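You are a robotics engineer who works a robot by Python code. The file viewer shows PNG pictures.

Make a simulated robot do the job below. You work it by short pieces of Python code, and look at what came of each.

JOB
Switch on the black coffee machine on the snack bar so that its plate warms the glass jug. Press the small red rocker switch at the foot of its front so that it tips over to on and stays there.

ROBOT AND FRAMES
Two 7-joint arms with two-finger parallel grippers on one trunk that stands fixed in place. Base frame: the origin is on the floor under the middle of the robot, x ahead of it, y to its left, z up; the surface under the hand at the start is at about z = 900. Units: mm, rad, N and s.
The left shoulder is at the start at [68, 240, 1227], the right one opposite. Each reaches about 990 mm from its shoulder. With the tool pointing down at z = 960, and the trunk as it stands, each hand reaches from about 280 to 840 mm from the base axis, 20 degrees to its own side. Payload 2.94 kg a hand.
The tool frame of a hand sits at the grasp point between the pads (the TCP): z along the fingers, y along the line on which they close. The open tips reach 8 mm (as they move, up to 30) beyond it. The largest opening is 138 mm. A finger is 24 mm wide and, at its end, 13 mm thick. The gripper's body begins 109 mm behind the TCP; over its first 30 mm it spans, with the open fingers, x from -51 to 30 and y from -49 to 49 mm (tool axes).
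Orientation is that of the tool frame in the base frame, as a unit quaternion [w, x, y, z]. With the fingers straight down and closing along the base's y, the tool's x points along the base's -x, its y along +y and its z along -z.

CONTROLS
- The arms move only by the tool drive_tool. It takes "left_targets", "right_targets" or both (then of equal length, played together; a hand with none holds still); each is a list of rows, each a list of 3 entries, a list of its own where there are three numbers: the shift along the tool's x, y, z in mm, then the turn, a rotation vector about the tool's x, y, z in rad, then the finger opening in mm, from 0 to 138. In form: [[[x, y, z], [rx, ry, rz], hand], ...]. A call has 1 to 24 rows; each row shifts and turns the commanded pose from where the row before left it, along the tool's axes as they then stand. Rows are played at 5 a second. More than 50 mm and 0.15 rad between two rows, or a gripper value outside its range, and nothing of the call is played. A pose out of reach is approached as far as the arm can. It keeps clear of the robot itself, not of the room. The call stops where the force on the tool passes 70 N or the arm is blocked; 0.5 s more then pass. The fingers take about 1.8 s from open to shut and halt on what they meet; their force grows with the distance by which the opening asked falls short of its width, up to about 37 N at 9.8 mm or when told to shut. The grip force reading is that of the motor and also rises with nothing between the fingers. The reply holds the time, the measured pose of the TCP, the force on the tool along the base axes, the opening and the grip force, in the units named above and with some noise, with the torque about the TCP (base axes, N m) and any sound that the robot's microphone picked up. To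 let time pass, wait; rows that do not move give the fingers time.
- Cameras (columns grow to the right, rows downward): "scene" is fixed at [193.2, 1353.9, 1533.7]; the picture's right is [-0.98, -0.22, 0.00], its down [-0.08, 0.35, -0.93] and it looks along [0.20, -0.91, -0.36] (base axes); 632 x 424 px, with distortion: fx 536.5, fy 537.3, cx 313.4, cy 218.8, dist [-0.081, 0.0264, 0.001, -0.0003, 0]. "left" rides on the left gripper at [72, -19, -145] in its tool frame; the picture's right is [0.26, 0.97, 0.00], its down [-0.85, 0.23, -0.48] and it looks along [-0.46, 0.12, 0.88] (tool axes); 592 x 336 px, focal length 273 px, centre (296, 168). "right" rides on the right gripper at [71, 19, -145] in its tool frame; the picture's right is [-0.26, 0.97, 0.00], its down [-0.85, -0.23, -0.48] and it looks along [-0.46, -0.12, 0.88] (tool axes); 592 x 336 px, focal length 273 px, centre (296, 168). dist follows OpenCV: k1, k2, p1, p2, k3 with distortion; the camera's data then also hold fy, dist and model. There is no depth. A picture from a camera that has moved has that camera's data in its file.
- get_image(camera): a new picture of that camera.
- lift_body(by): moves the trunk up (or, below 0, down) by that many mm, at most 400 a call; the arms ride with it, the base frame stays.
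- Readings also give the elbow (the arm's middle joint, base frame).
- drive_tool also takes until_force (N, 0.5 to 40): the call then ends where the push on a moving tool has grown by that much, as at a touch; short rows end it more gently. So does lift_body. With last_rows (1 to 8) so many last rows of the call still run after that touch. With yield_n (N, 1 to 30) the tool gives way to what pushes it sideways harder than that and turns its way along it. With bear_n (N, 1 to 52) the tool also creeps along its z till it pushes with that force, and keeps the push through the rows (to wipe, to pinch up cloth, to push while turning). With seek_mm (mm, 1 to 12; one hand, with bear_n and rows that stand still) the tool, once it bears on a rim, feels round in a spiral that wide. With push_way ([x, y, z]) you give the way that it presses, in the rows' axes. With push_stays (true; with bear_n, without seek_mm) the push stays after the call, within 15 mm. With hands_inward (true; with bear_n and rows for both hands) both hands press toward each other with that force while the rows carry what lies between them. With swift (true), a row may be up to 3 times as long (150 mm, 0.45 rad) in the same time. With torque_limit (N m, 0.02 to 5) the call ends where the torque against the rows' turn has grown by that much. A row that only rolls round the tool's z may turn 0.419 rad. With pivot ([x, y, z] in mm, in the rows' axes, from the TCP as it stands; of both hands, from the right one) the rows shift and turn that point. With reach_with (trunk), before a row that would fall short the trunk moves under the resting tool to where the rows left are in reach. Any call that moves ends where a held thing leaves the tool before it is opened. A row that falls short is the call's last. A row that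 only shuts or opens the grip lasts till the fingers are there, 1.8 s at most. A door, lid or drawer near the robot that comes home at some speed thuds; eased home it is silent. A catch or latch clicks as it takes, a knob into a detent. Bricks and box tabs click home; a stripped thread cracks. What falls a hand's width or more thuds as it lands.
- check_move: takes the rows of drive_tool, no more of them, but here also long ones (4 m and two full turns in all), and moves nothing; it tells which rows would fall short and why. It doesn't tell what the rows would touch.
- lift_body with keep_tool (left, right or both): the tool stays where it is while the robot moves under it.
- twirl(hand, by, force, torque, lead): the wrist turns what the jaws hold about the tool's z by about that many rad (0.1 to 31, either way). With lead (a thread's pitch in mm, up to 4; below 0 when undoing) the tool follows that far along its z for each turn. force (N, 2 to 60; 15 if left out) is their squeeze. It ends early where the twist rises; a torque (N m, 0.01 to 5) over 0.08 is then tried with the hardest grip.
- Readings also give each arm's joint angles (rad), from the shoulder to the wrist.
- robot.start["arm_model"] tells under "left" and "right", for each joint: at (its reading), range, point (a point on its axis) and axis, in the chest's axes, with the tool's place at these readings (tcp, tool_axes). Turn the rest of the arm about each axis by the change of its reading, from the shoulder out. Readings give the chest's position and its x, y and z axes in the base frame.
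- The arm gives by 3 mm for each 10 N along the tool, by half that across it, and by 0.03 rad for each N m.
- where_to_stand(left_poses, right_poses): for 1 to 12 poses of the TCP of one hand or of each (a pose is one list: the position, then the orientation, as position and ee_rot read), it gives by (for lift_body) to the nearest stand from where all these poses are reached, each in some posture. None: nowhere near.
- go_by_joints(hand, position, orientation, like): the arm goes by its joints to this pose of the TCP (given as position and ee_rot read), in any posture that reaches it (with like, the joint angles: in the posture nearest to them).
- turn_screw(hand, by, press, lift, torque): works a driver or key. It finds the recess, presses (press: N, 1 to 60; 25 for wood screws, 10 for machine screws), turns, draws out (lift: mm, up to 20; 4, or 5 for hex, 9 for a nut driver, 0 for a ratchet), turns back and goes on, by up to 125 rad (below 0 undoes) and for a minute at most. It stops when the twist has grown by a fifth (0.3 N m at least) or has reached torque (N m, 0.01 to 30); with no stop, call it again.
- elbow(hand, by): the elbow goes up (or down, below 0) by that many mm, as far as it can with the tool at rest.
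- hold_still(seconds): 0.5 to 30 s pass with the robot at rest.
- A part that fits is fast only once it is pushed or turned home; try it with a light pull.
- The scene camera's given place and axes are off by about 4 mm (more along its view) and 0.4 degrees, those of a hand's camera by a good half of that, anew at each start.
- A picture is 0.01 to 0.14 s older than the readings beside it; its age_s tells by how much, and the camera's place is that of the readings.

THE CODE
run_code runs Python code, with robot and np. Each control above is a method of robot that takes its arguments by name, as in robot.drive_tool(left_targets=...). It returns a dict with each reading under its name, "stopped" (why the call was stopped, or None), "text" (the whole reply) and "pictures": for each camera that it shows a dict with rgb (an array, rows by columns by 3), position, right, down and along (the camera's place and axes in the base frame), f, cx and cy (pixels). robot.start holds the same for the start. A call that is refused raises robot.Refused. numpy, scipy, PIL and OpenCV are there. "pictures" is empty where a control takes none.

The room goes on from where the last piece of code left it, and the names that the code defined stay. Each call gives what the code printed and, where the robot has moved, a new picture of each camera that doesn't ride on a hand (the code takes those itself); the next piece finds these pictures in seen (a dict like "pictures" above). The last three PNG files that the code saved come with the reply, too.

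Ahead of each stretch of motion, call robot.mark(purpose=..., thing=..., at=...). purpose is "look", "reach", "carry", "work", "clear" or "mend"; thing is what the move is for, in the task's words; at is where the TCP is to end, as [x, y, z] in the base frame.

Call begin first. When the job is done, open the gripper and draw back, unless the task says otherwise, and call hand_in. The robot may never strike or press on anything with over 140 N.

Request:
begin()

```text
The code runs in /workdir/runs/start0.
t: 0.0
left_position: [288.2, 623.9, 1189.2]
left_ee_rot: [0.0, 0.0, 1.0, 0.0]
left_contact_force: [0.5, 0.5, 0.4]
left_ft_torque: [0.04, 0.02, 0.01]
left_opening: 138.0
left_finger_force: 0.1
left_joint angles: [1.972, 0.492, 1.429, 2.007, 1.07, 1.744, 0.944]
left_elbow: [409.5, 296.6, 1370.9]
right_position: [585.6, -68.3, 1107.8]
right_ee_rot: [0.0, 0.0, 1.0, 0.0]
right_contact_force: [-0.7, -0.4, 0.2]
right_ft_torque: [0.0, -0.01, 0.01]
right_opening: 138.1
right_finger_force: 0.1
right_joint angles: [1.787, 0.81, -1.325, 1.358, -1.319, 1.67, -2.206]
right_elbow: [407.6, -364.8, 1323.9]
trunk travel left (down, up): [-372.0, 362.0]
chest position: [26.0, 0.6, 1201.4]
chest axes: [[0.9974, 0.0, -0.0721], [0.0, 1.0, -0.0002], [0.0721, 0.0002, 0.9974]]
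at 0 s; pictures: scene
```

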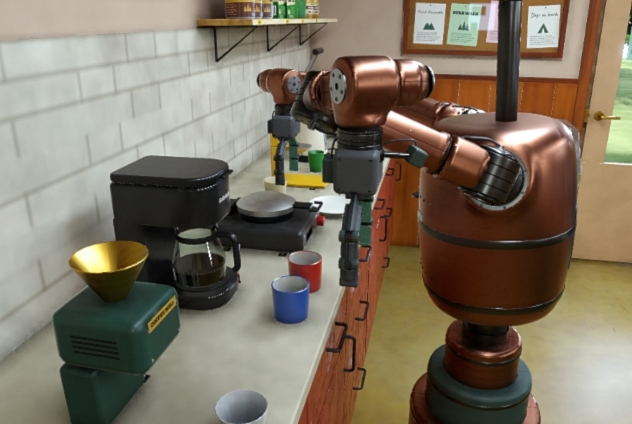

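```python
from PIL import Image
import cv2
def save(p,name,scale=2,crop=None):
    im=Image.fromarray(p['rgb'])
    if crop: im=im.crop(crop)
    im=im.resize((int(im.width*scale),int(im.height*scale)),Image.BICUBIC); im.save(name)
P={}
for c in ['scene','left','right']:
    r=robot.get_image(camera=c); P[c]=r['pictures'][c]
    print(c,{k:v for k,v in P[c].items() if k!='rgb'})
save(P['scene'],'s.png',4,(90,130,350,340)); save(P['left'],'l.png'); save(P['right'],'r.png')
print(robot.start['arm_model'])
```

```text
scene {'position': array([ 193.2, 1353.9, 1533.7]), 'right': array([-0.9757, -0.2192,  0.    ]), 'down': array([-0.0788,  0.3508, -0.9331]), 'along': array([ 0.2046, -0.9104, -0.3595]), 'f': 536.5, 'cx': 313.4, 'cy': 218.8, 'fy': 537.3, 'dist': array([-0.081 ,  0.0264,  0.001 , -0.0003,  0.    ]), 'model': 'radial', 'age_s': 0.128}
left {'position': array([ 216. ,  603.3, 1334.9]), 'right': array([-0.2629,  0.9648,  0.0011]), 'down': array([0.8485, 0.2308, 0.4762]), 'along': array([ 0.4592,  0.1261, -0.8793]), 'f': 273.3, 'cx': 296.0, 'cy': 168.0, 'age_s': 0.117}
right {'position': array([ 513.5,  -49.8, 1254.1]), 'right': array([ 2.608e-01,  9.654e-01, -1.000e-04]), 'down': array([ 0.8493, -0.2294,  0.4754]), 'along': array([ 0.4589, -0.1241, -0.8797]), 'f': 273.3, 'cx': 296.0, 'cy': 168.0, 'age_s': 0.11}
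{'left': {'at': [1.97135, 0.49201, 1.4296, 2.00643, 1.06971, 1.74446, 0.9437], 'range': [[-1.15192, 2.96706], [-0.40143, 2.56563], [-2.56563, 2.56563], [0.03491, 2.51327], [-2.86234, 2.86234], [-2.00713, 2.00713], [-3.00197, 3.00197]], 'point': [[19.6, 174.7, 0.2], [39.7, 239.7, 29.2], [141.2, 247.4, 76.6], [370.8, 294.5, 198.1], [328.6, 396.8, 229.3], [243.0, 622.7, 263.8], [247.0, 622.7, 209.0]], 'axis': [[0.0001, -0.9553, -0.2957], [-0.3902, -0.2723, 0.8795], [-0.9038, -0.0691, -0.4224], [-0.3616, -0.4047, 0.8399], [0.589, -0.7975, -0.1307], [-0.8076, -0.5868, -0.0584], [-0.072, -0.0001, 0.9974]], 'slides': [False, False, False, False, False, False, False], 'tcp': [261.6, 622.7, 7.5], 'tool_axes': [[-0.9974, -0.0001, -0.072], [-0.0001, 1.0, 0.0001], [0.072, 0.0001, -0.9974]]}, 'right': {'at': [1.78792, 0.81036, -1.32505, 1.35699, -1.31982, 1.67028, -2.2061], 'range': [[-1.15192, 2.96706], [-0.40143, 2.56563], [-2.56563, 2.56563], [0.03491, 2.51327], [-2.86234, 2.86234], [-2.00713, 2.00713], [-3.00197, 3.00197]], 'point': [[19.6, -175.2, 0.1], [40.9, -241.3, 25.5], [136.6, -287.4, 61.9], [372.9, -366.4, 149.2], [460.8, -296.7, 174.4], [544.9, -69.6, 203.9], [548.9, -69.6, 149.1]], 'axis': [[-0.0001, -0.9554, 0.2953], [0.2157, -0.2884, -0.9329], [0.852, -0.4112, 0.3241], [-0.3253, 0.0694, 0.9431], [0.5817, 0.801, 0.1417], [-0.803, 0.5933, -0.0573], [0.0716, 0.0006, -0.9974]], 'slides': [False, False, False, False, False, False, False], 'tcp': [563.4, -69.4, -52.4], 'tool_axes': [[-0.9974, -0.0002, -0.0716], [-0.0002, 1.0, 0.0006], [0.0716, 0.0006, -0.9974]]}}
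at 0 s; pictures: s.png, l.png, r.png
```

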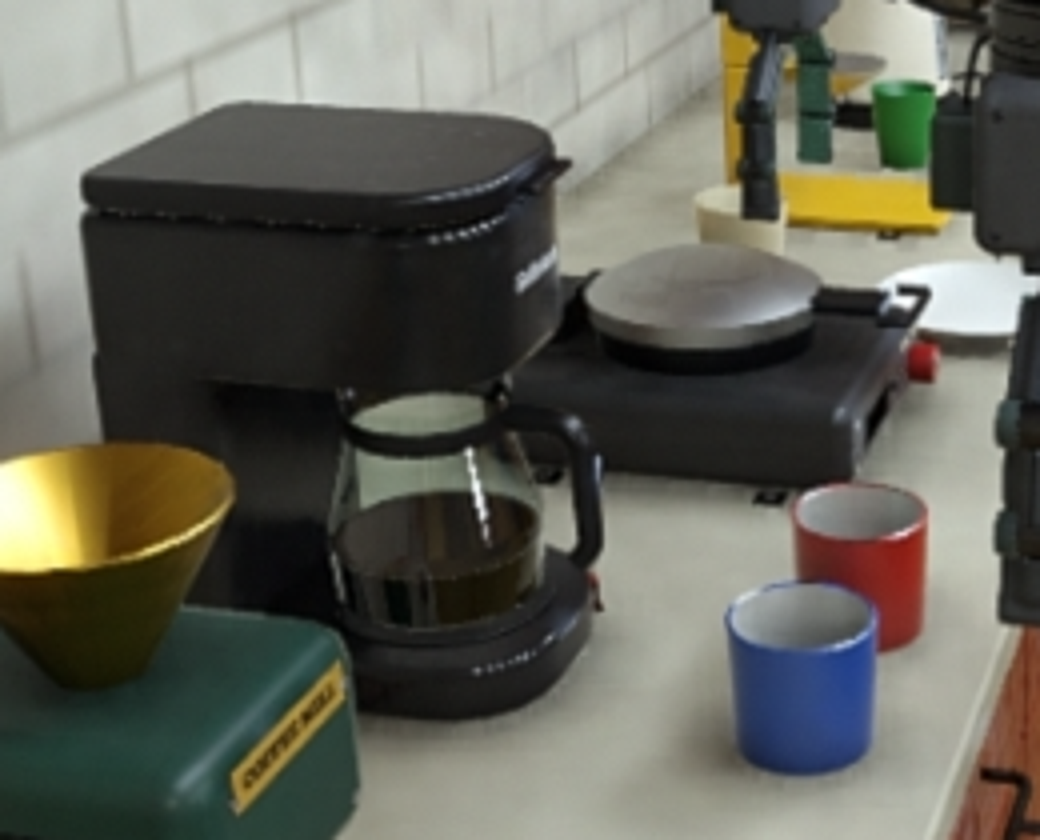

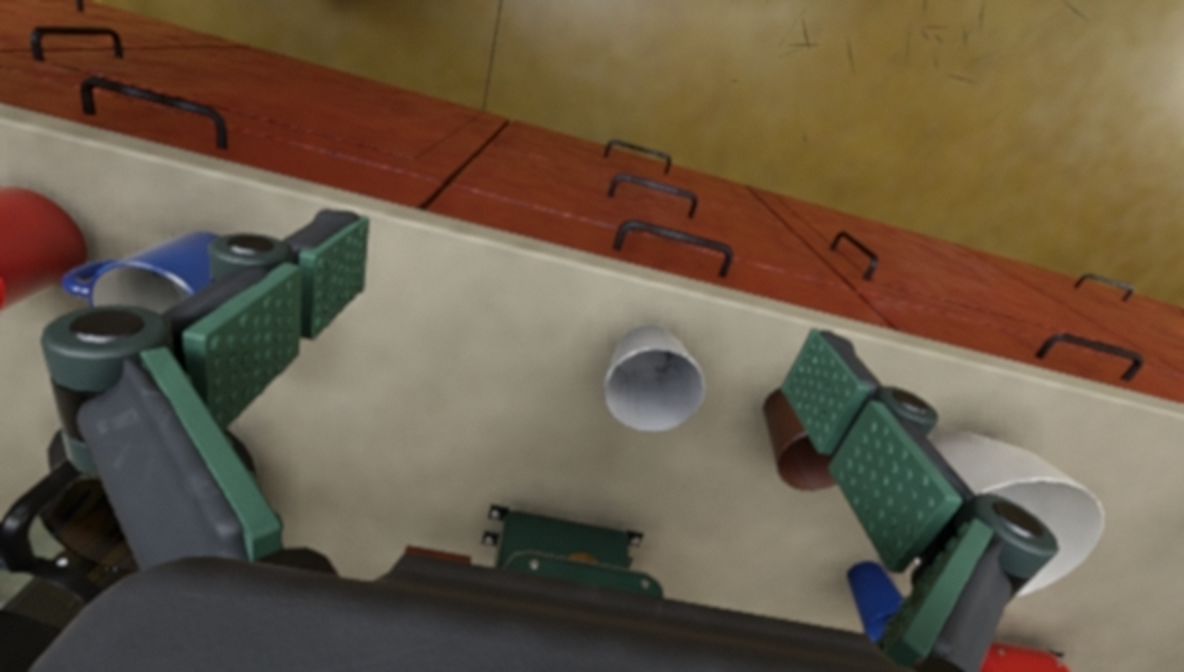

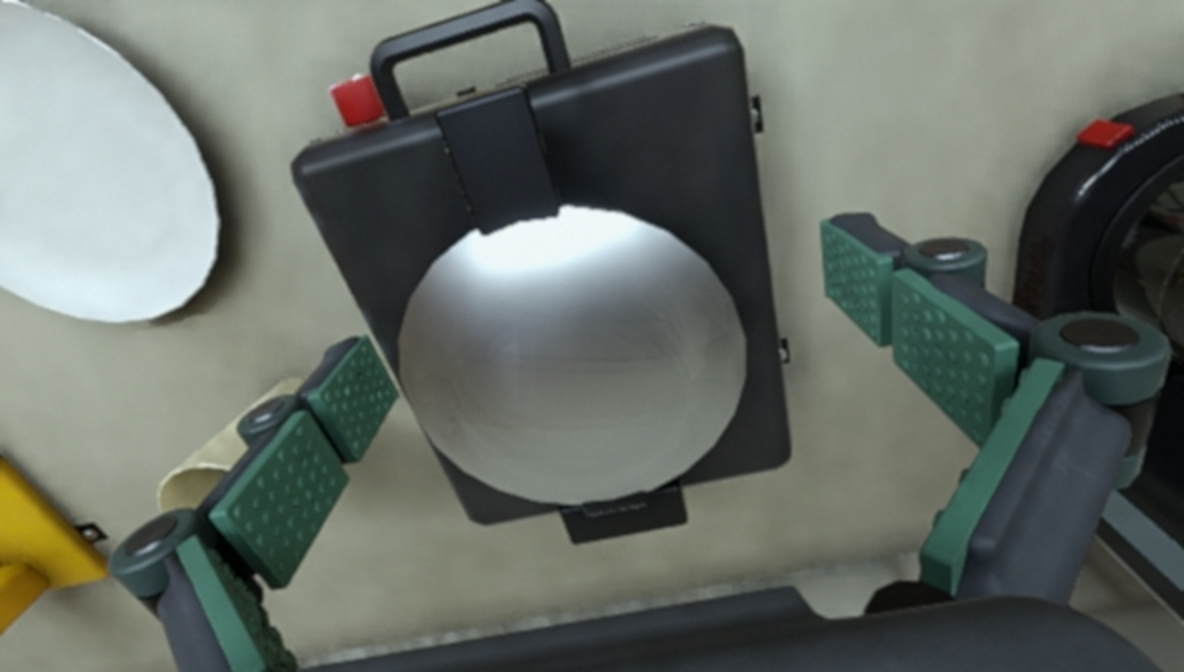

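```python
def ray(p,u,v):
    if 'dist' in p:
        K=np.array([[p['f'],0,p['cx']],[0,p['fy'],p['cy']],[0,0,1]])
        x,y=cv2.undistortPoints(np.array([[[u,v]]],float),K,np.array(p['dist']))[0,0]
    else: x,y=(u-p['cx'])/p['f'],(v-p['cy'])/p['f']
    d=np.array(p['along'])+x*np.array(p['right'])+y*np.array(p['down'])
    return np.array(p['position']),d/np.linalg.norm(d)
def onz(p,u,v,z):
    o,d=ray(p,u,v); return o+d*(z-o[2])/d[2]
def tri(*rs):
    A=sum(np.eye(3)-np.outer(d,d) for o,d in rs); b=sum((np.eye(3)-np.outer(d,d))@o for o,d in rs)
    X=np.linalg.solve(A,b); return X,[np.linalg.norm(np.cross(X-o,d)) for o,d in rs]
def proj(p,X):
    v=np.array(X,float)-p['position']; c=np.array([v@p['right'],v@p['down'],v@p['along']])
    if 'dist' in p:
        K=np.array([[p['f'],0,p['cx']],[0,p['fy'],p['cy']],[0,0,1]])
        return cv2.projectPoints(c[None],np.zeros(3),np.zeros(3),K,np.array(p['dist']))[0].ravel()
    return np.array([p['cx']+p['f']*c[0]/c[2],p['cy']+p['f']*c[1]/c[2]])
def avg(c,n=8):
    ps=[robot.get_image(camera=c)['pictures'][c] for i in range(n)]
    p=dict(ps[-1]); p['rgb']=np.mean([q['rgb'] for q in ps],0).round().astype(np.uint8); return p
for c in P: P[c]=avg(c)
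def gam(p,g=0.6):
    q=dict(p); q['rgb']=(255*(p['rgb']/255.)**g).astype(np.uint8); return q
save(gam(P['scene']),'s.png',12,(190,220,270,320)); save(gam(P['right']),'r.png',10,(492,30,592,130)); save(gam(P['left']),'l.png',5,(0,80,200,336))
print(tri(ray(P['scene'],238.7,277.5),ray(P['right'],552.5,66.5)))
```

```text
(array([637.74263719, 227.80423077, 915.89359336]), [np.float64(0.058115019622685796), np.float64(0.05811501962278911)])
at 0 s; pictures: s.png, r.png, l.png
```

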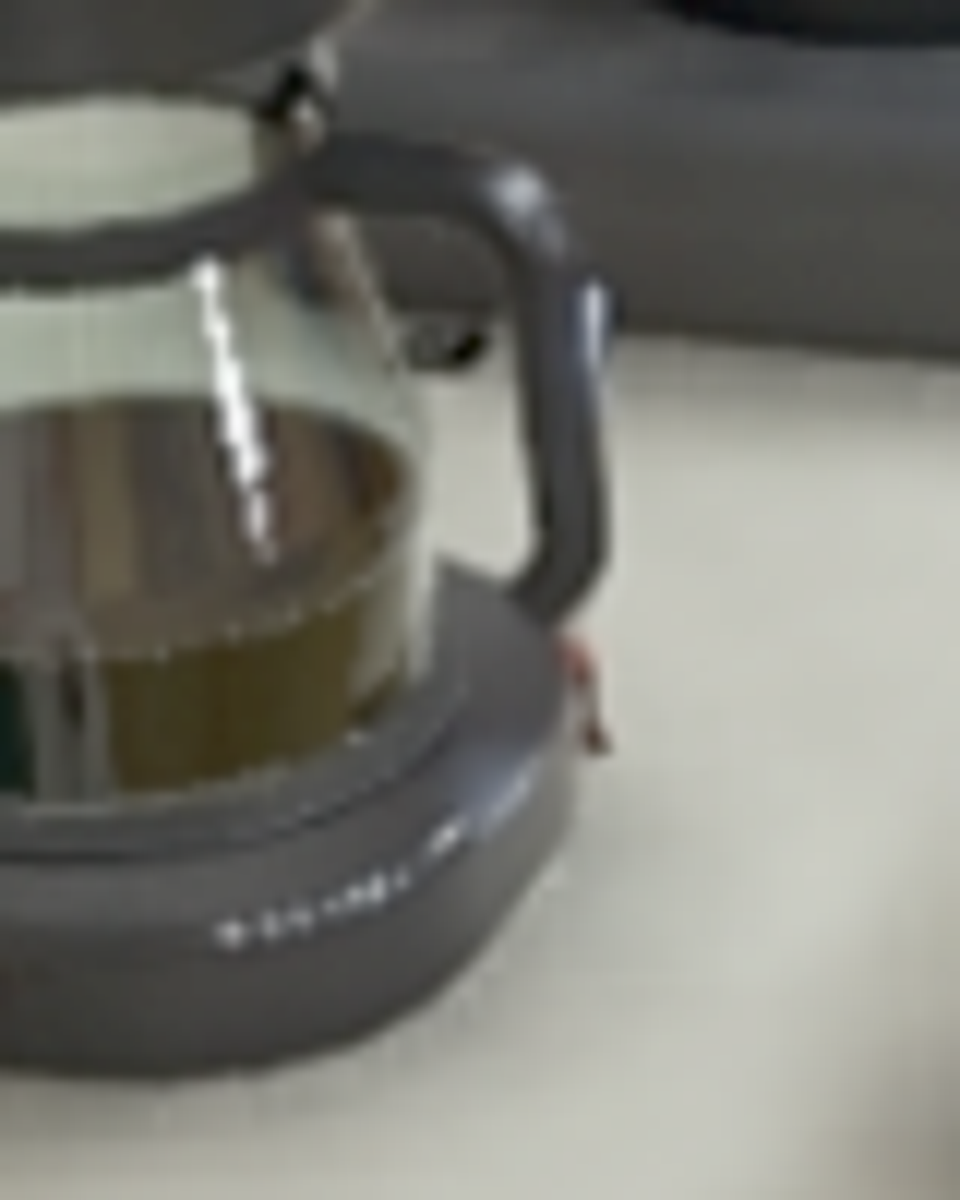

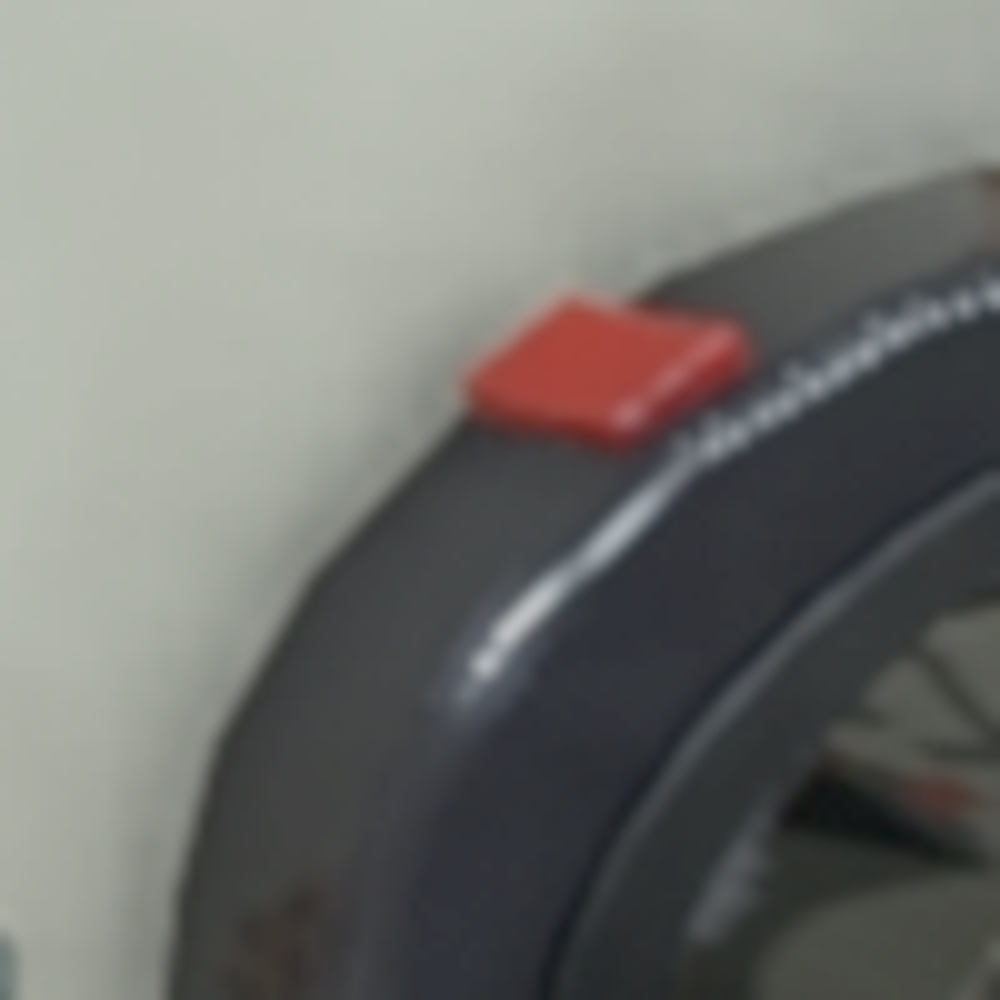

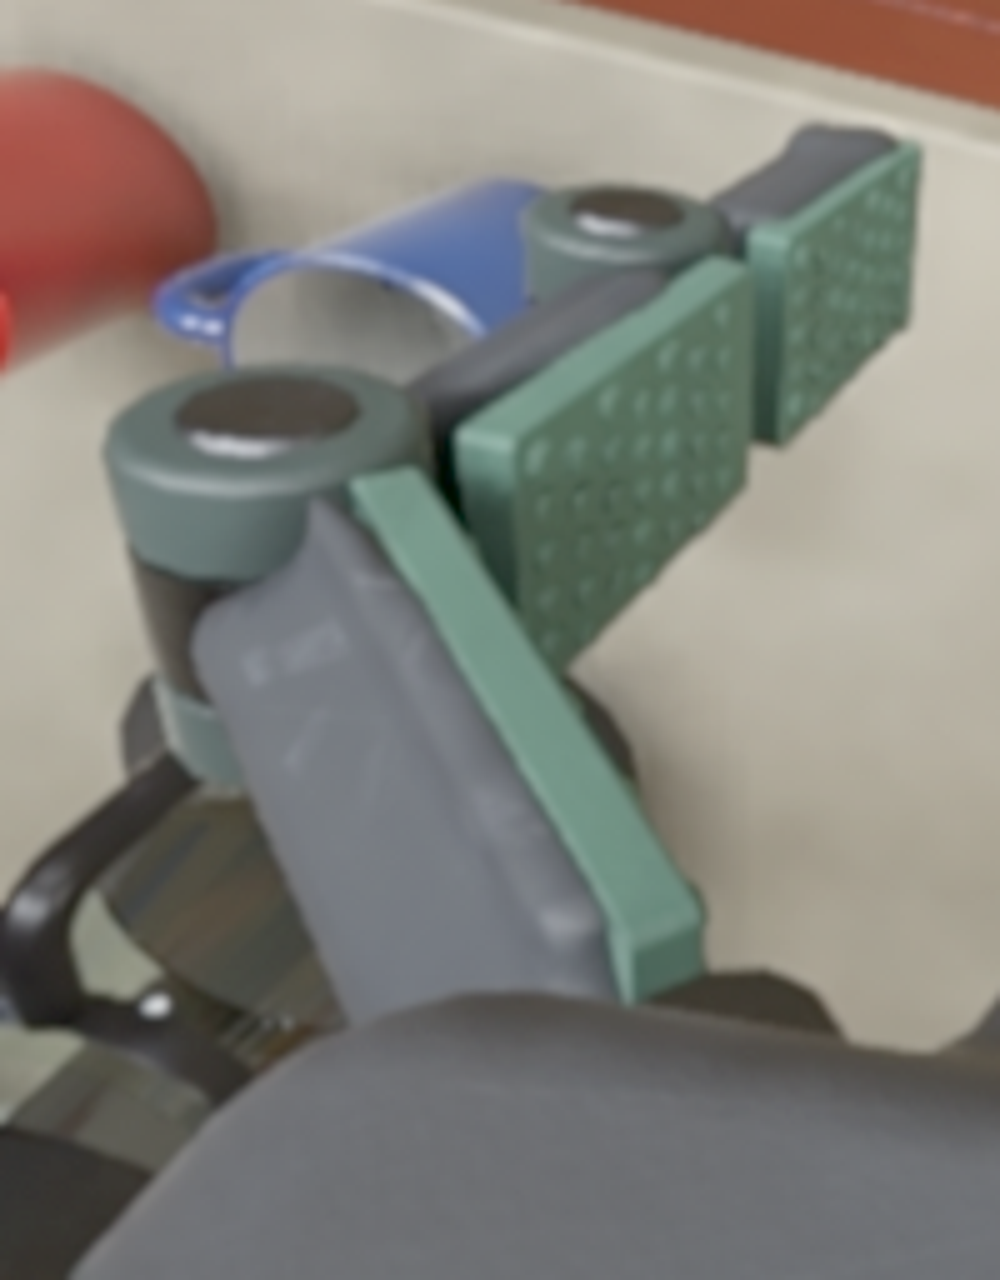

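```python
np.set_printoptions(precision=1,suppress=True)
S,R_,L_=P['scene'],P['right'],P['left']
for n,(u,v),z in [('bl',(538.5,68.5),906),('br',(549,59.5),906),('tr',(565.5,62.5),926),('tl',(554,72),926)]:
    print(n,onz(R_,u-.5,v-.5,z))
# screw feet of waffle iron
print('foot1',tri(ray(S,90+769/4-.5,130+497/4-.5),ray(R_,757/2-.5,114/2-.5)))
print('foot2',tri(ray(S,90+548/4-.5,130+474/4-.5),ray(R_,784/2-.5,350/2-.5)))
print('knob',tri(ray(S,90+922/4-.5,130+362/4-.5),ray(R_,358/2-.5,101/2-.5)))
print('greycup rim',tri(ray(S,241,407),ray(L_,327,194)))
print('handle top',tri(ray(S,190+530/12,220+195/12),ray(L_,30/5,80+915/5)))
print('blue rim',tri(ray(S,90+802/4,130+615/4),ray(L_,73,80+385/5)))
for z in (890,900):
    print(z)
    print(' blue base near',onz(S,90+805/4,130+773/4,z),'red base near',onz(S,90+865/4,130+652/4,z))
    for u,v in [(509,123),(514,104),(523.5,88),(538,72),(558,58),(575,51),(591,46)]: print('  base',onz(R_,u,v,z))
    for u,v in [(190,309),(205,310),(220,307),(230,299),(237,290)]: print('  baseS',onz(S,u,v,z))
    print(' edge',onz(S,90+1010/4,130+640/4,z),onz(S,90+945/4,130+830/4,z),onz(L_,0,52,z),onz(L_,590,200,z))
for z in (970,980,990):
    print(z,'blue',onz(S,90+802/4,130+615/4,z),onz(S,90+727/4,130+615/4,z),'red',onz(S,90+861/4,130+510/4,z),onz(S,90+793/4,130+510/4,z))
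for u,v in [(369,14),(395,228),(146,82)]: print('waffle',onz(R_,u,v,960))
print('waffle corner',tri(ray(S,90+850/4,130+410/4),ray(R_,366,18)))
save(gam(P['scene'],.8),'s.png',2.5)
```

```text
bl [638.7 219.3 906. ]
br [631.1 229.9 906. ]
tr [632.6 232.3 926. ]
tl [640.3 221.6 926. ]
foot1 (array([578.4,  36.1, 900.3]), [np.float64(2.079940937441847), np.float64(2.0799409374419437)])
foot2 (array([745.8,  34.8, 901. ]), [np.float64(0.3810819227237623), np.float64(0.3810819227239386)])
knob (array([ 512.1, -181.4,  926.3]), [np.float64(4.819313145239508), np.float64(4.819313145239303)])
greycup rim (array([450.7, 720.7, 955.2]), [np.float64(2.1067844213916054), np.float64(2.10678442139161)])
handle top (array([ 622.1,  281.9, 1052.5]), [np.float64(1.1378530501772859), np.float64(1.137853050177396)])
blue rim (array([474.8, 332.2, 971.4]), [np.float64(0.22310412019023887), np.float64(0.2231041201905396)])
890
 blue base near [466.2 363.5 890. ] red base near [465.6 222.  890. ]
  base [712.  203.3 890. ]
  base [685.4 207.2 890. ]
  base [666.2 217.  890. ]
  base [649.7 232.4 890. ]
  base [638.3 254.  890. ]
  base [635.  272.7 890. ]
  base [634.  290.4 890. ]
  baseS [712.4 357.3 890. ]
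  baseS [676.4 353.4 890. ]
  baseS [647.4 332.7 890. ]
  baseS [638.  291.8 890. ]
  baseS [637.2 245.4 890. ]
 edge [381.2 187.5 890. ] [379.2 401.5 890. ] [373.7 185.4 890. ] [ 365.2 1247.6  890. ]
900
 blue base near [462.  378.9 900. ] red base near [461.4 239.6 900. ]
  base [706.6 196.4 900. ]
  base [680.7 200.2 900. ]
  base [662.  209.7 900. ]
  base [645.9 224.6 900. ]
  base [634.9 245.6 900. ]
  base [631.7 263.9 900. ]
  base [630.6 281.1 900. ]
  baseS [704.4 372.8 900. ]
  baseS [668.9 369.  900. ]
  baseS [640.4 348.5 900. ]
  baseS [631.1 308.3 900. ]
  baseS [630.3 262.7 900. ]
 edge [378.3 205.6 900. ] [376.3 416.3 900. ] [370.2 194.8 900. ] [ 361.8 1233.2  900. ]
970 blue [475.7 329.4 970. ] [516.4 338.6 970. ] red [475.6 189.  970. ] [516.4 198.3 970. ]
980 blue [470.7 347.5 980. ] [510.7 356.6 980. ] red [470.6 209.7 980. ] [510.7 218.8 980. ]
990 blue [465.7 365.7 990. ] [505.  374.6 990. ] red [465.5 230.4 990. ] [504.9 239.3 990. ]
waffle [526.3  17.6 960. ]
waffle [794.1  16.7 960. ]
waffle [ 527.4 -216.   960. ]
waffle corner (array([527.2,  13.8, 961.1]), [np.float64(1.6571703209367743), np.float64(1.6571703209365278)])
at 0 s; pictures: s.png
```

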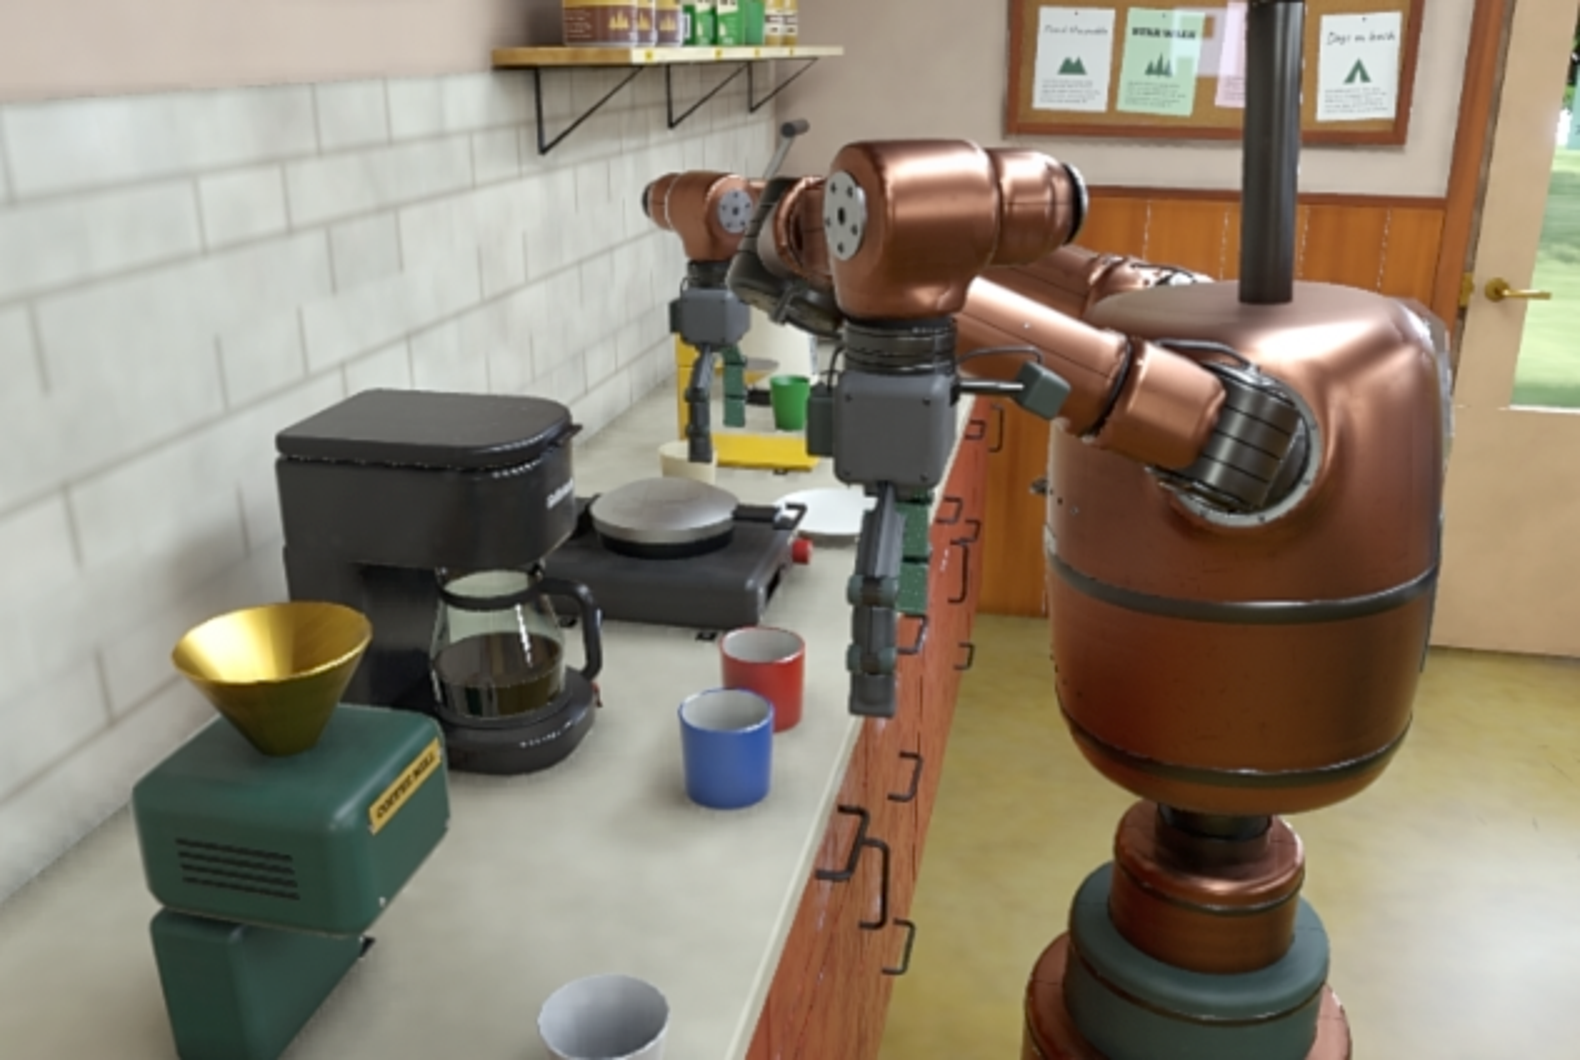

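```python
def zoom(p,c,w,h,s,g=0.7,mode=Image.LANCZOS):
    x0,y0=int(round(c[0]-w/2)),int(round(c[1]-h/2))
    im=Image.fromarray(gam(p,g)['rgb']).crop((x0,y0,x0+w,y0+h)).resize((w*s,h*s),mode); print('origin',x0,y0,'scale',s); return im
R_=avg('right',24); S=avg('scene',24)
zoom(R_,(552,66),40,30,28).save('r.png')
a=zoom(S,(238,278),20,26,28); b=zoom(S,(238,278),20,26,28,mode=Image.NEAREST)
Image.fromarray(np.hstack([np.array(a),np.array(b)])).save('s.png')
r=R_['rgb'][51:81,532:572,0].astype(float); r=np.clip((r-70)/(170-70),0,1)*255
Image.fromarray(cv2.applyColorMap(cv2.resize(r.astype(np.uint8),None,fx=28,fy=28,interpolation=cv2.INTER_CUBIC),cv2.COLORMAP_TURBO)[:,:,::-1]).save('l.png')
```

```text
origin 532 51 scale 28
origin 228 265 scale 28
origin 228 265 scale 28
at 0 s; pictures: r.png, s.png, l.png
```

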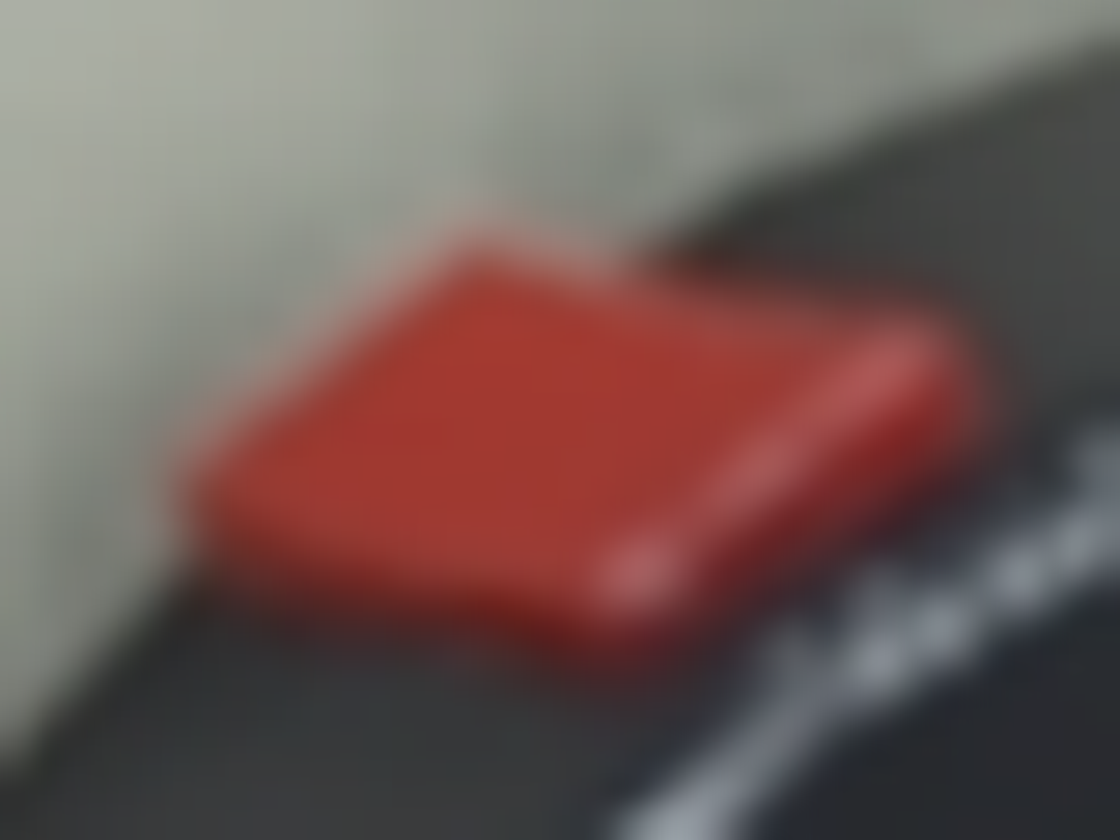

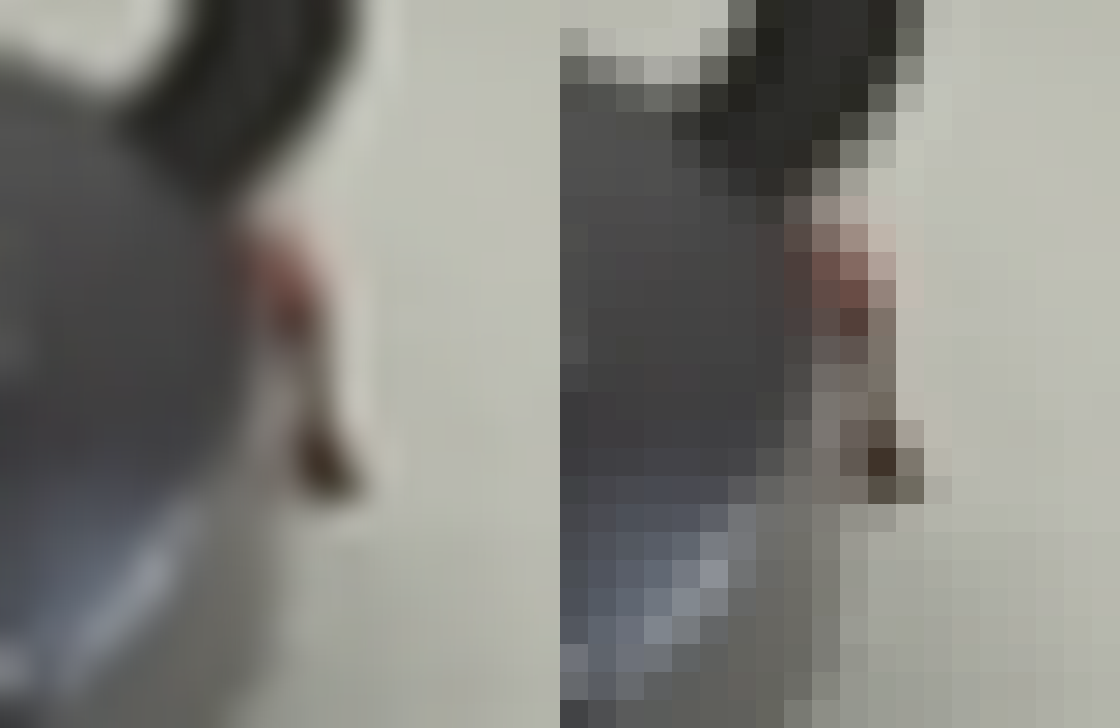

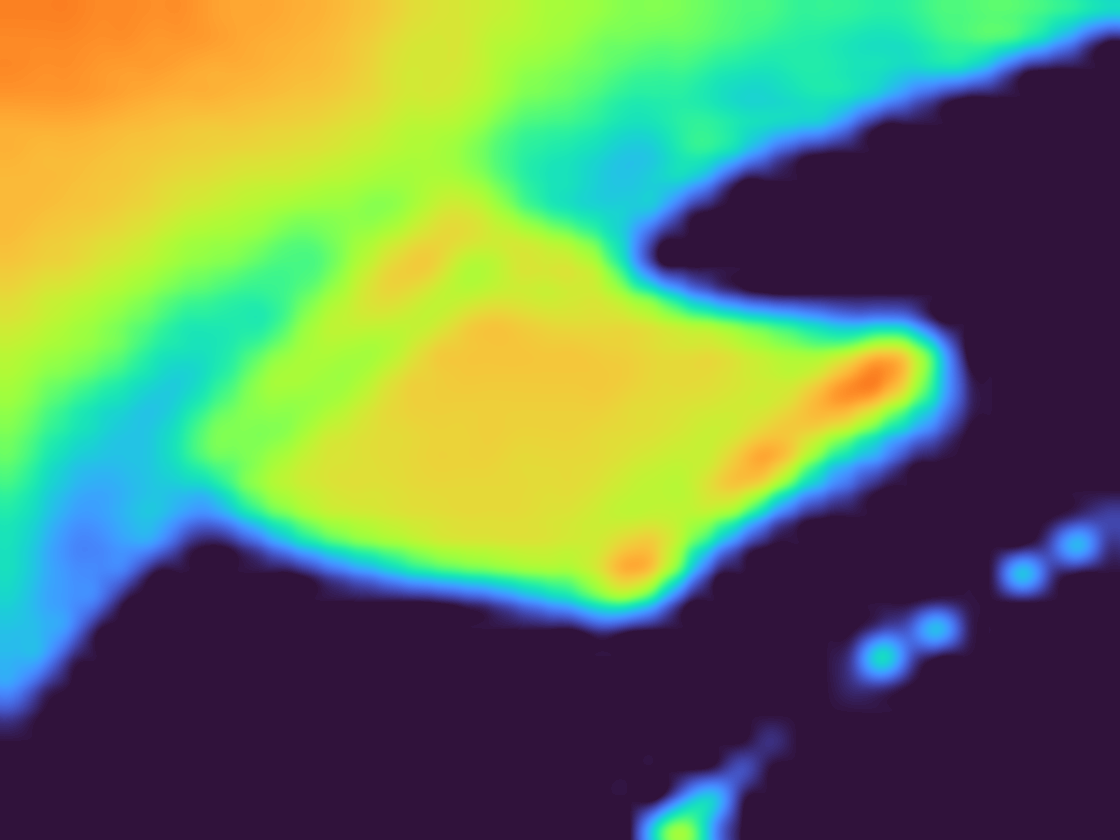

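```python
from scipy.spatial.transform import Rotation as Rot, Slerp
def Rq(q): return Rot.from_quat([q[1],q[2],q[3],q[0]])
def ori(az,pitch):
    a,p=np.radians(az),np.radians(pitch)
    z=np.array([np.cos(a)*np.cos(p),np.sin(a)*np.cos(p),-np.sin(p)]); y=np.array([-np.sin(a),np.cos(a),0]); x=np.cross(y,z)
    return Rot.from_matrix(np.c_[x,y,z])
def rows_to(p0,R0,p1,R1,n,g,ease=True):
    sl=Slerp([0,1],Rot.concatenate([R0,R1])); rows=[]; pp,Rp=np.array(p0,float),R0
    for i in range(1,n+1):
        s=i/n
        if ease: s=0.5*s+0.5*(3*s*s-2*s**3)
        p=np.array(p0)+(np.array(p1)-np.array(p0))*s; Rn=sl(s)
        rows.append([Rp.inv().apply(p-pp).tolist(),(Rp.inv()*Rn).as_rotvec().tolist(),g]); pp,Rp=p,Rn
    return rows
cp=np.array(robot.start['right_position'],float); cR=Rq(robot.start['right_ee_rot'])
R1=ori(42,55); p1=np.array([578,173,1008.])
rows=rows_to(cp,cR,p1,R1,11,0)
print(robot.check_move(right_targets=rows)['text'])
print('cam',p1+R1.apply([71,19,-145]),'body',[p1+R1.apply([x,y,-109]) for x in(-51,30) for y in(-49,49)])
```

```text
every row is in reach
cam [ 460.3   92.6 1086.1] body [array([ 595.4,  122.7, 1126.5]), array([ 529.8,  195.5, 1126.5]), array([ 546.1,   78.3, 1080.1]), array([ 480.5,  151.1, 1080.1])]
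at 0 s; pictures: scene
```

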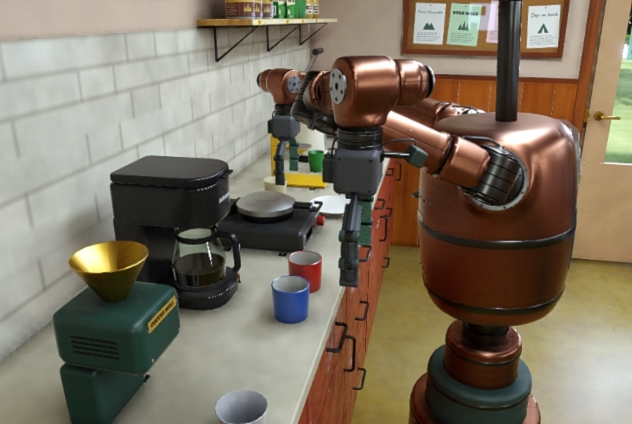

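```python
robot.mark(purpose="reach",thing="red rocker switch of the coffee machine",at=p1.tolist())
r=robot.drive_tool(right_targets=rows); print(r['text']); cp,cR=p1,R1
R2=avg('right',16); save(gam(R2,.8),'r.png')
c=proj(R2,[637,227,916]); print(c); zoom(R2,c,60,50,18).save('z.png')
```

```text
t: 2.9
left_position: [288.2, 623.7, 1189.6]
left_ee_rot: [0.0, 0.0, 1.0, 0.0]
left_contact_force: [-0.4, -1.1, 0.0]
left_ft_torque: [0.03, 0.01, -0.03]
left_opening: 138.0
left_finger_force: 0.1
left_joint angles: [1.972, 0.492, 1.429, 2.005, 1.068, 1.745, 0.944]
left_elbow: [412.4, 293.0, 1371.2]
right_position: [578.1, 175.4, 1008.6]
right_ee_rot: [0.278, -0.343, 0.891, 0.108]
right_contact_force: [0.6, -0.7, 0.6]
right_ft_torque: [-0.05, -0.02, -0.02]
right_opening: 0.0
right_finger_force: 27.9
right_joint angles: [1.703, 0.501, -1.34, 1.571, -1.878, 1.063, -2.342]
right_elbow: [444.8, -265.5, 1264.6]
right joints allow a turn about the tool's z of: [6.109, -0.698]
trunk travel left (down, up): [-372.0, 362.0]
chest position: [26.0, 0.5, 1201.4]
chest axes: [[0.9974, 0.0, -0.0721], [0.0, 1.0, -0.0001], [0.0721, 0.0001, 0.9974]]
[299.  117.1]
origin 269 92 scale 18
at 3 s; pictures: scene, r.png, z.png
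```

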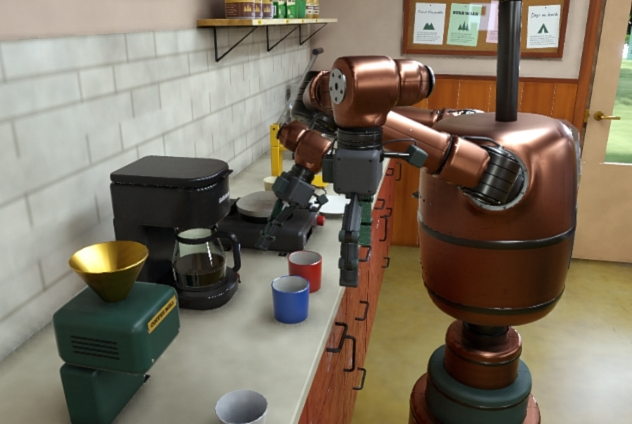

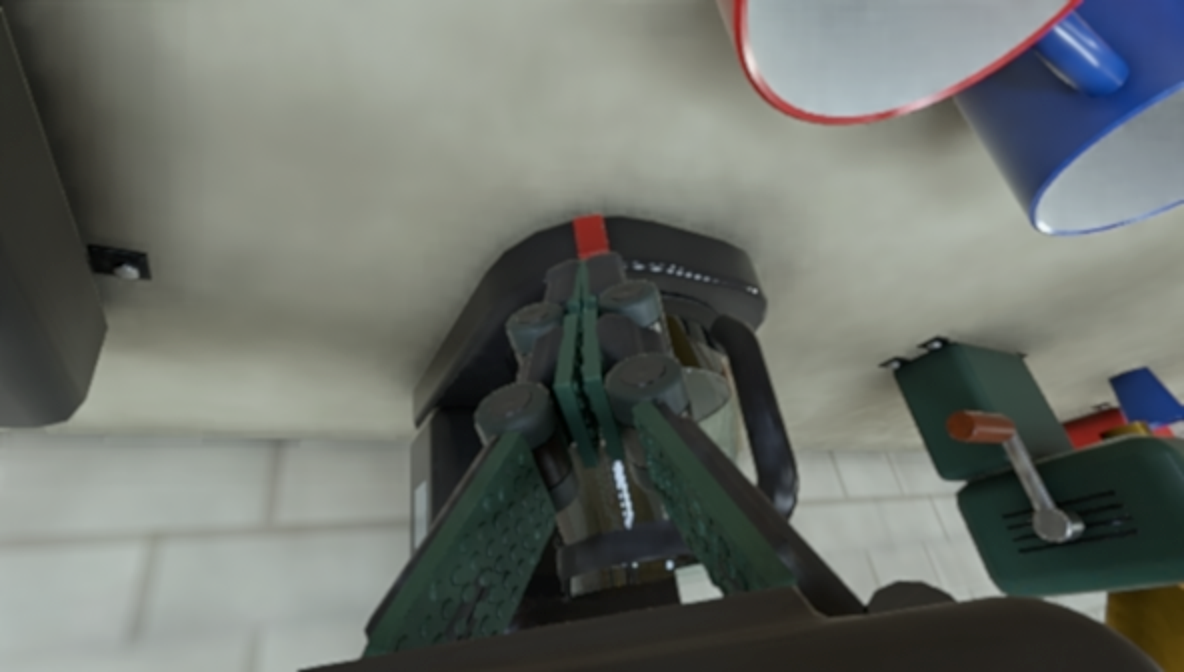

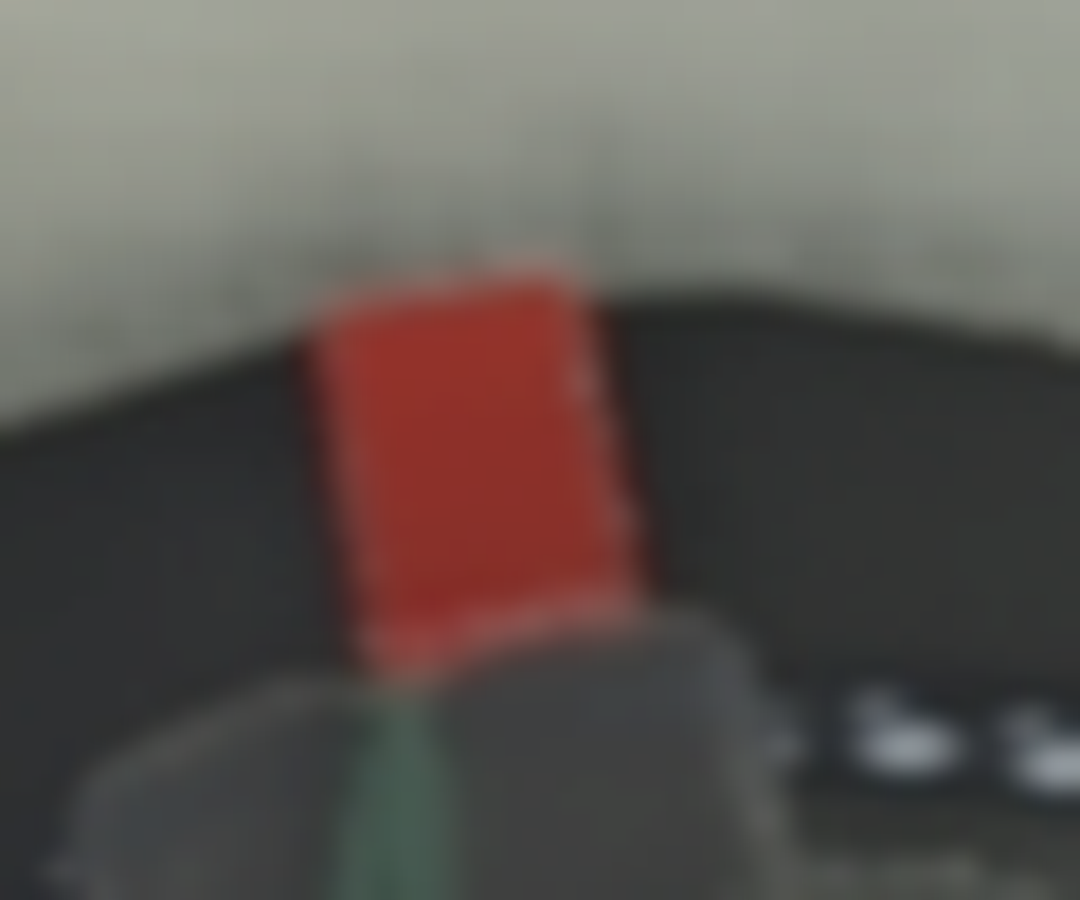

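```python
r=robot.get_image(camera='right'); print(r['text'][:900]); print(R2['position'],r['pictures']['right']['position'])
A=lambda x,y: ray(R_,532+x/28-.5,51+y/28-.5)
B=lambda x,y: ray(R2,269+x/18-.5,92+y/18-.5)
C={}
for n,a,b in [('bl',(165,475),(305,305)),('br',(480,215),(580,260)),('tl',(615,595),(368,652)),('tr',(925,330),(635,595))]:
    C[n],e=tri(A(*a),B(*b)); print(n,C[n],np.round(e,2))
S2=avg('scene',16)
Rm=Rq(r['right_ee_rot']); pm=np.array(r['right_position'])
im=zoom(S2,(268,245),90,100,10); a=np.array(im)
for x in(-12,12):
  for z in (0,10,20,30):
    q=proj(S2,pm+Rm.apply([x,0,z])); cv2.circle(a,(int((q[0]+.5-223)*10),int((q[1]+.5-195)*10)),3,(255,0,0),-1)
    print(x,z,proj(R2,pm+Rm.apply([x,0,z])))
Image.fromarray(a).save('s.png')
zoom(R2,(295,150),140,120,8,g=.5).save('r.png')
for u,v in [(369,20),(385,50),(420,61),(470,49),(520,17)]: print('red rim',onz(R2,u,v,976))
print('foot',tri(ray(R2,63,135),ray(R_,757/2-.5,114/2-.5)))
```

```text
taken
[ 459.8   94.  1087.9] [ 459.8   94.  1087.9]
bl [635.4 212.5 911.6] [1.4 1.4]
br [628.8 226.2 909.3] [0.8 0.8]
tl [637.3 213.9 933.2] [1.3 1.3]
tr [630.9 226.9 930.7] [0.8 0.8]
Traceback (most recent call last):
  File "code7", line 8, in <module>
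    Rm=Rq(r['right_ee_rot']); pm=np.array(r['right_position'])
          ~^^^^^^^^^^^^^^^^
KeyError: 'right_ee_rot'
at 3 s; pictures: none, as the robot has not moved
```

```python
def camR(p): return np.c_[p['right'],p['down'],p['along']]
R0=Rq(robot.start['right_ee_rot']); Rc=R0.as_matrix().T@camR(R_); tc=R0.inv().apply(R_['position']-np.array(robot.start['right_position']))
def toolpose(p):
    Rm=Rot.from_matrix(camR(p)@Rc.T); return p['position']-Rm.apply(tc),Rm
pm,Rm=toolpose(R2); print(tc,pm,np.degrees((R1.inv()*Rm).as_rotvec()))
im=zoom(S2,(268,245),90,100,10); a=np.array(im)
for x in(-12,12):
  for z in (0,10,20,30):
    q=proj(S2,pm+Rm.apply([x,0,z])); cv2.circle(a,(int((q[0]+.5-223)*10),int((q[1]+.5-195)*10)),3,(255,0,0),-1)
    print(x,z,proj(R2,pm+Rm.apply([x,0,z])))
Image.fromarray(a).save('s.png')
zoom(R2,(295,150),140,120,8,g=.5).save('r.png')
for u,v in [(369,20),(385,50),(420,61),(470,49),(520,17)]: print('red rim',onz(R2,u,v,976))
print('foot',tri(ray(R2,63,135),ray(R_,757/2-.5,114/2-.5)))
```

```text
[  72.1   18.5 -146.3] [ 578.2  175.4 1008.6] [-0.   0.3  0.3]
origin 223 195 scale 10
-12 0 [302.6 177.9]
-12 10 [302.3 170.1]
-12 20 [302.  163.1]
-12 30 [301.7 156.6]
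12 0 [292.3 143.4]
12 10 [292.5 136.9]
12 20 [292.6 131.1]
12 30 [292.8 125.9]
origin 225 90 scale 8
red rim [503.7 177.  976. ]
red rim [512.8 196.9 976. ]
red rim [510.3 222.  976. ]
red rim [493.2 243.1 976. ]
red rim [470.5 249.3 976. ]
foot (array([ 571.3,   39.3, 1001.1]), [np.float64(29.586240368549404), np.float64(29.586240368549323)])
at 3 s; pictures: s.png, r.png
```

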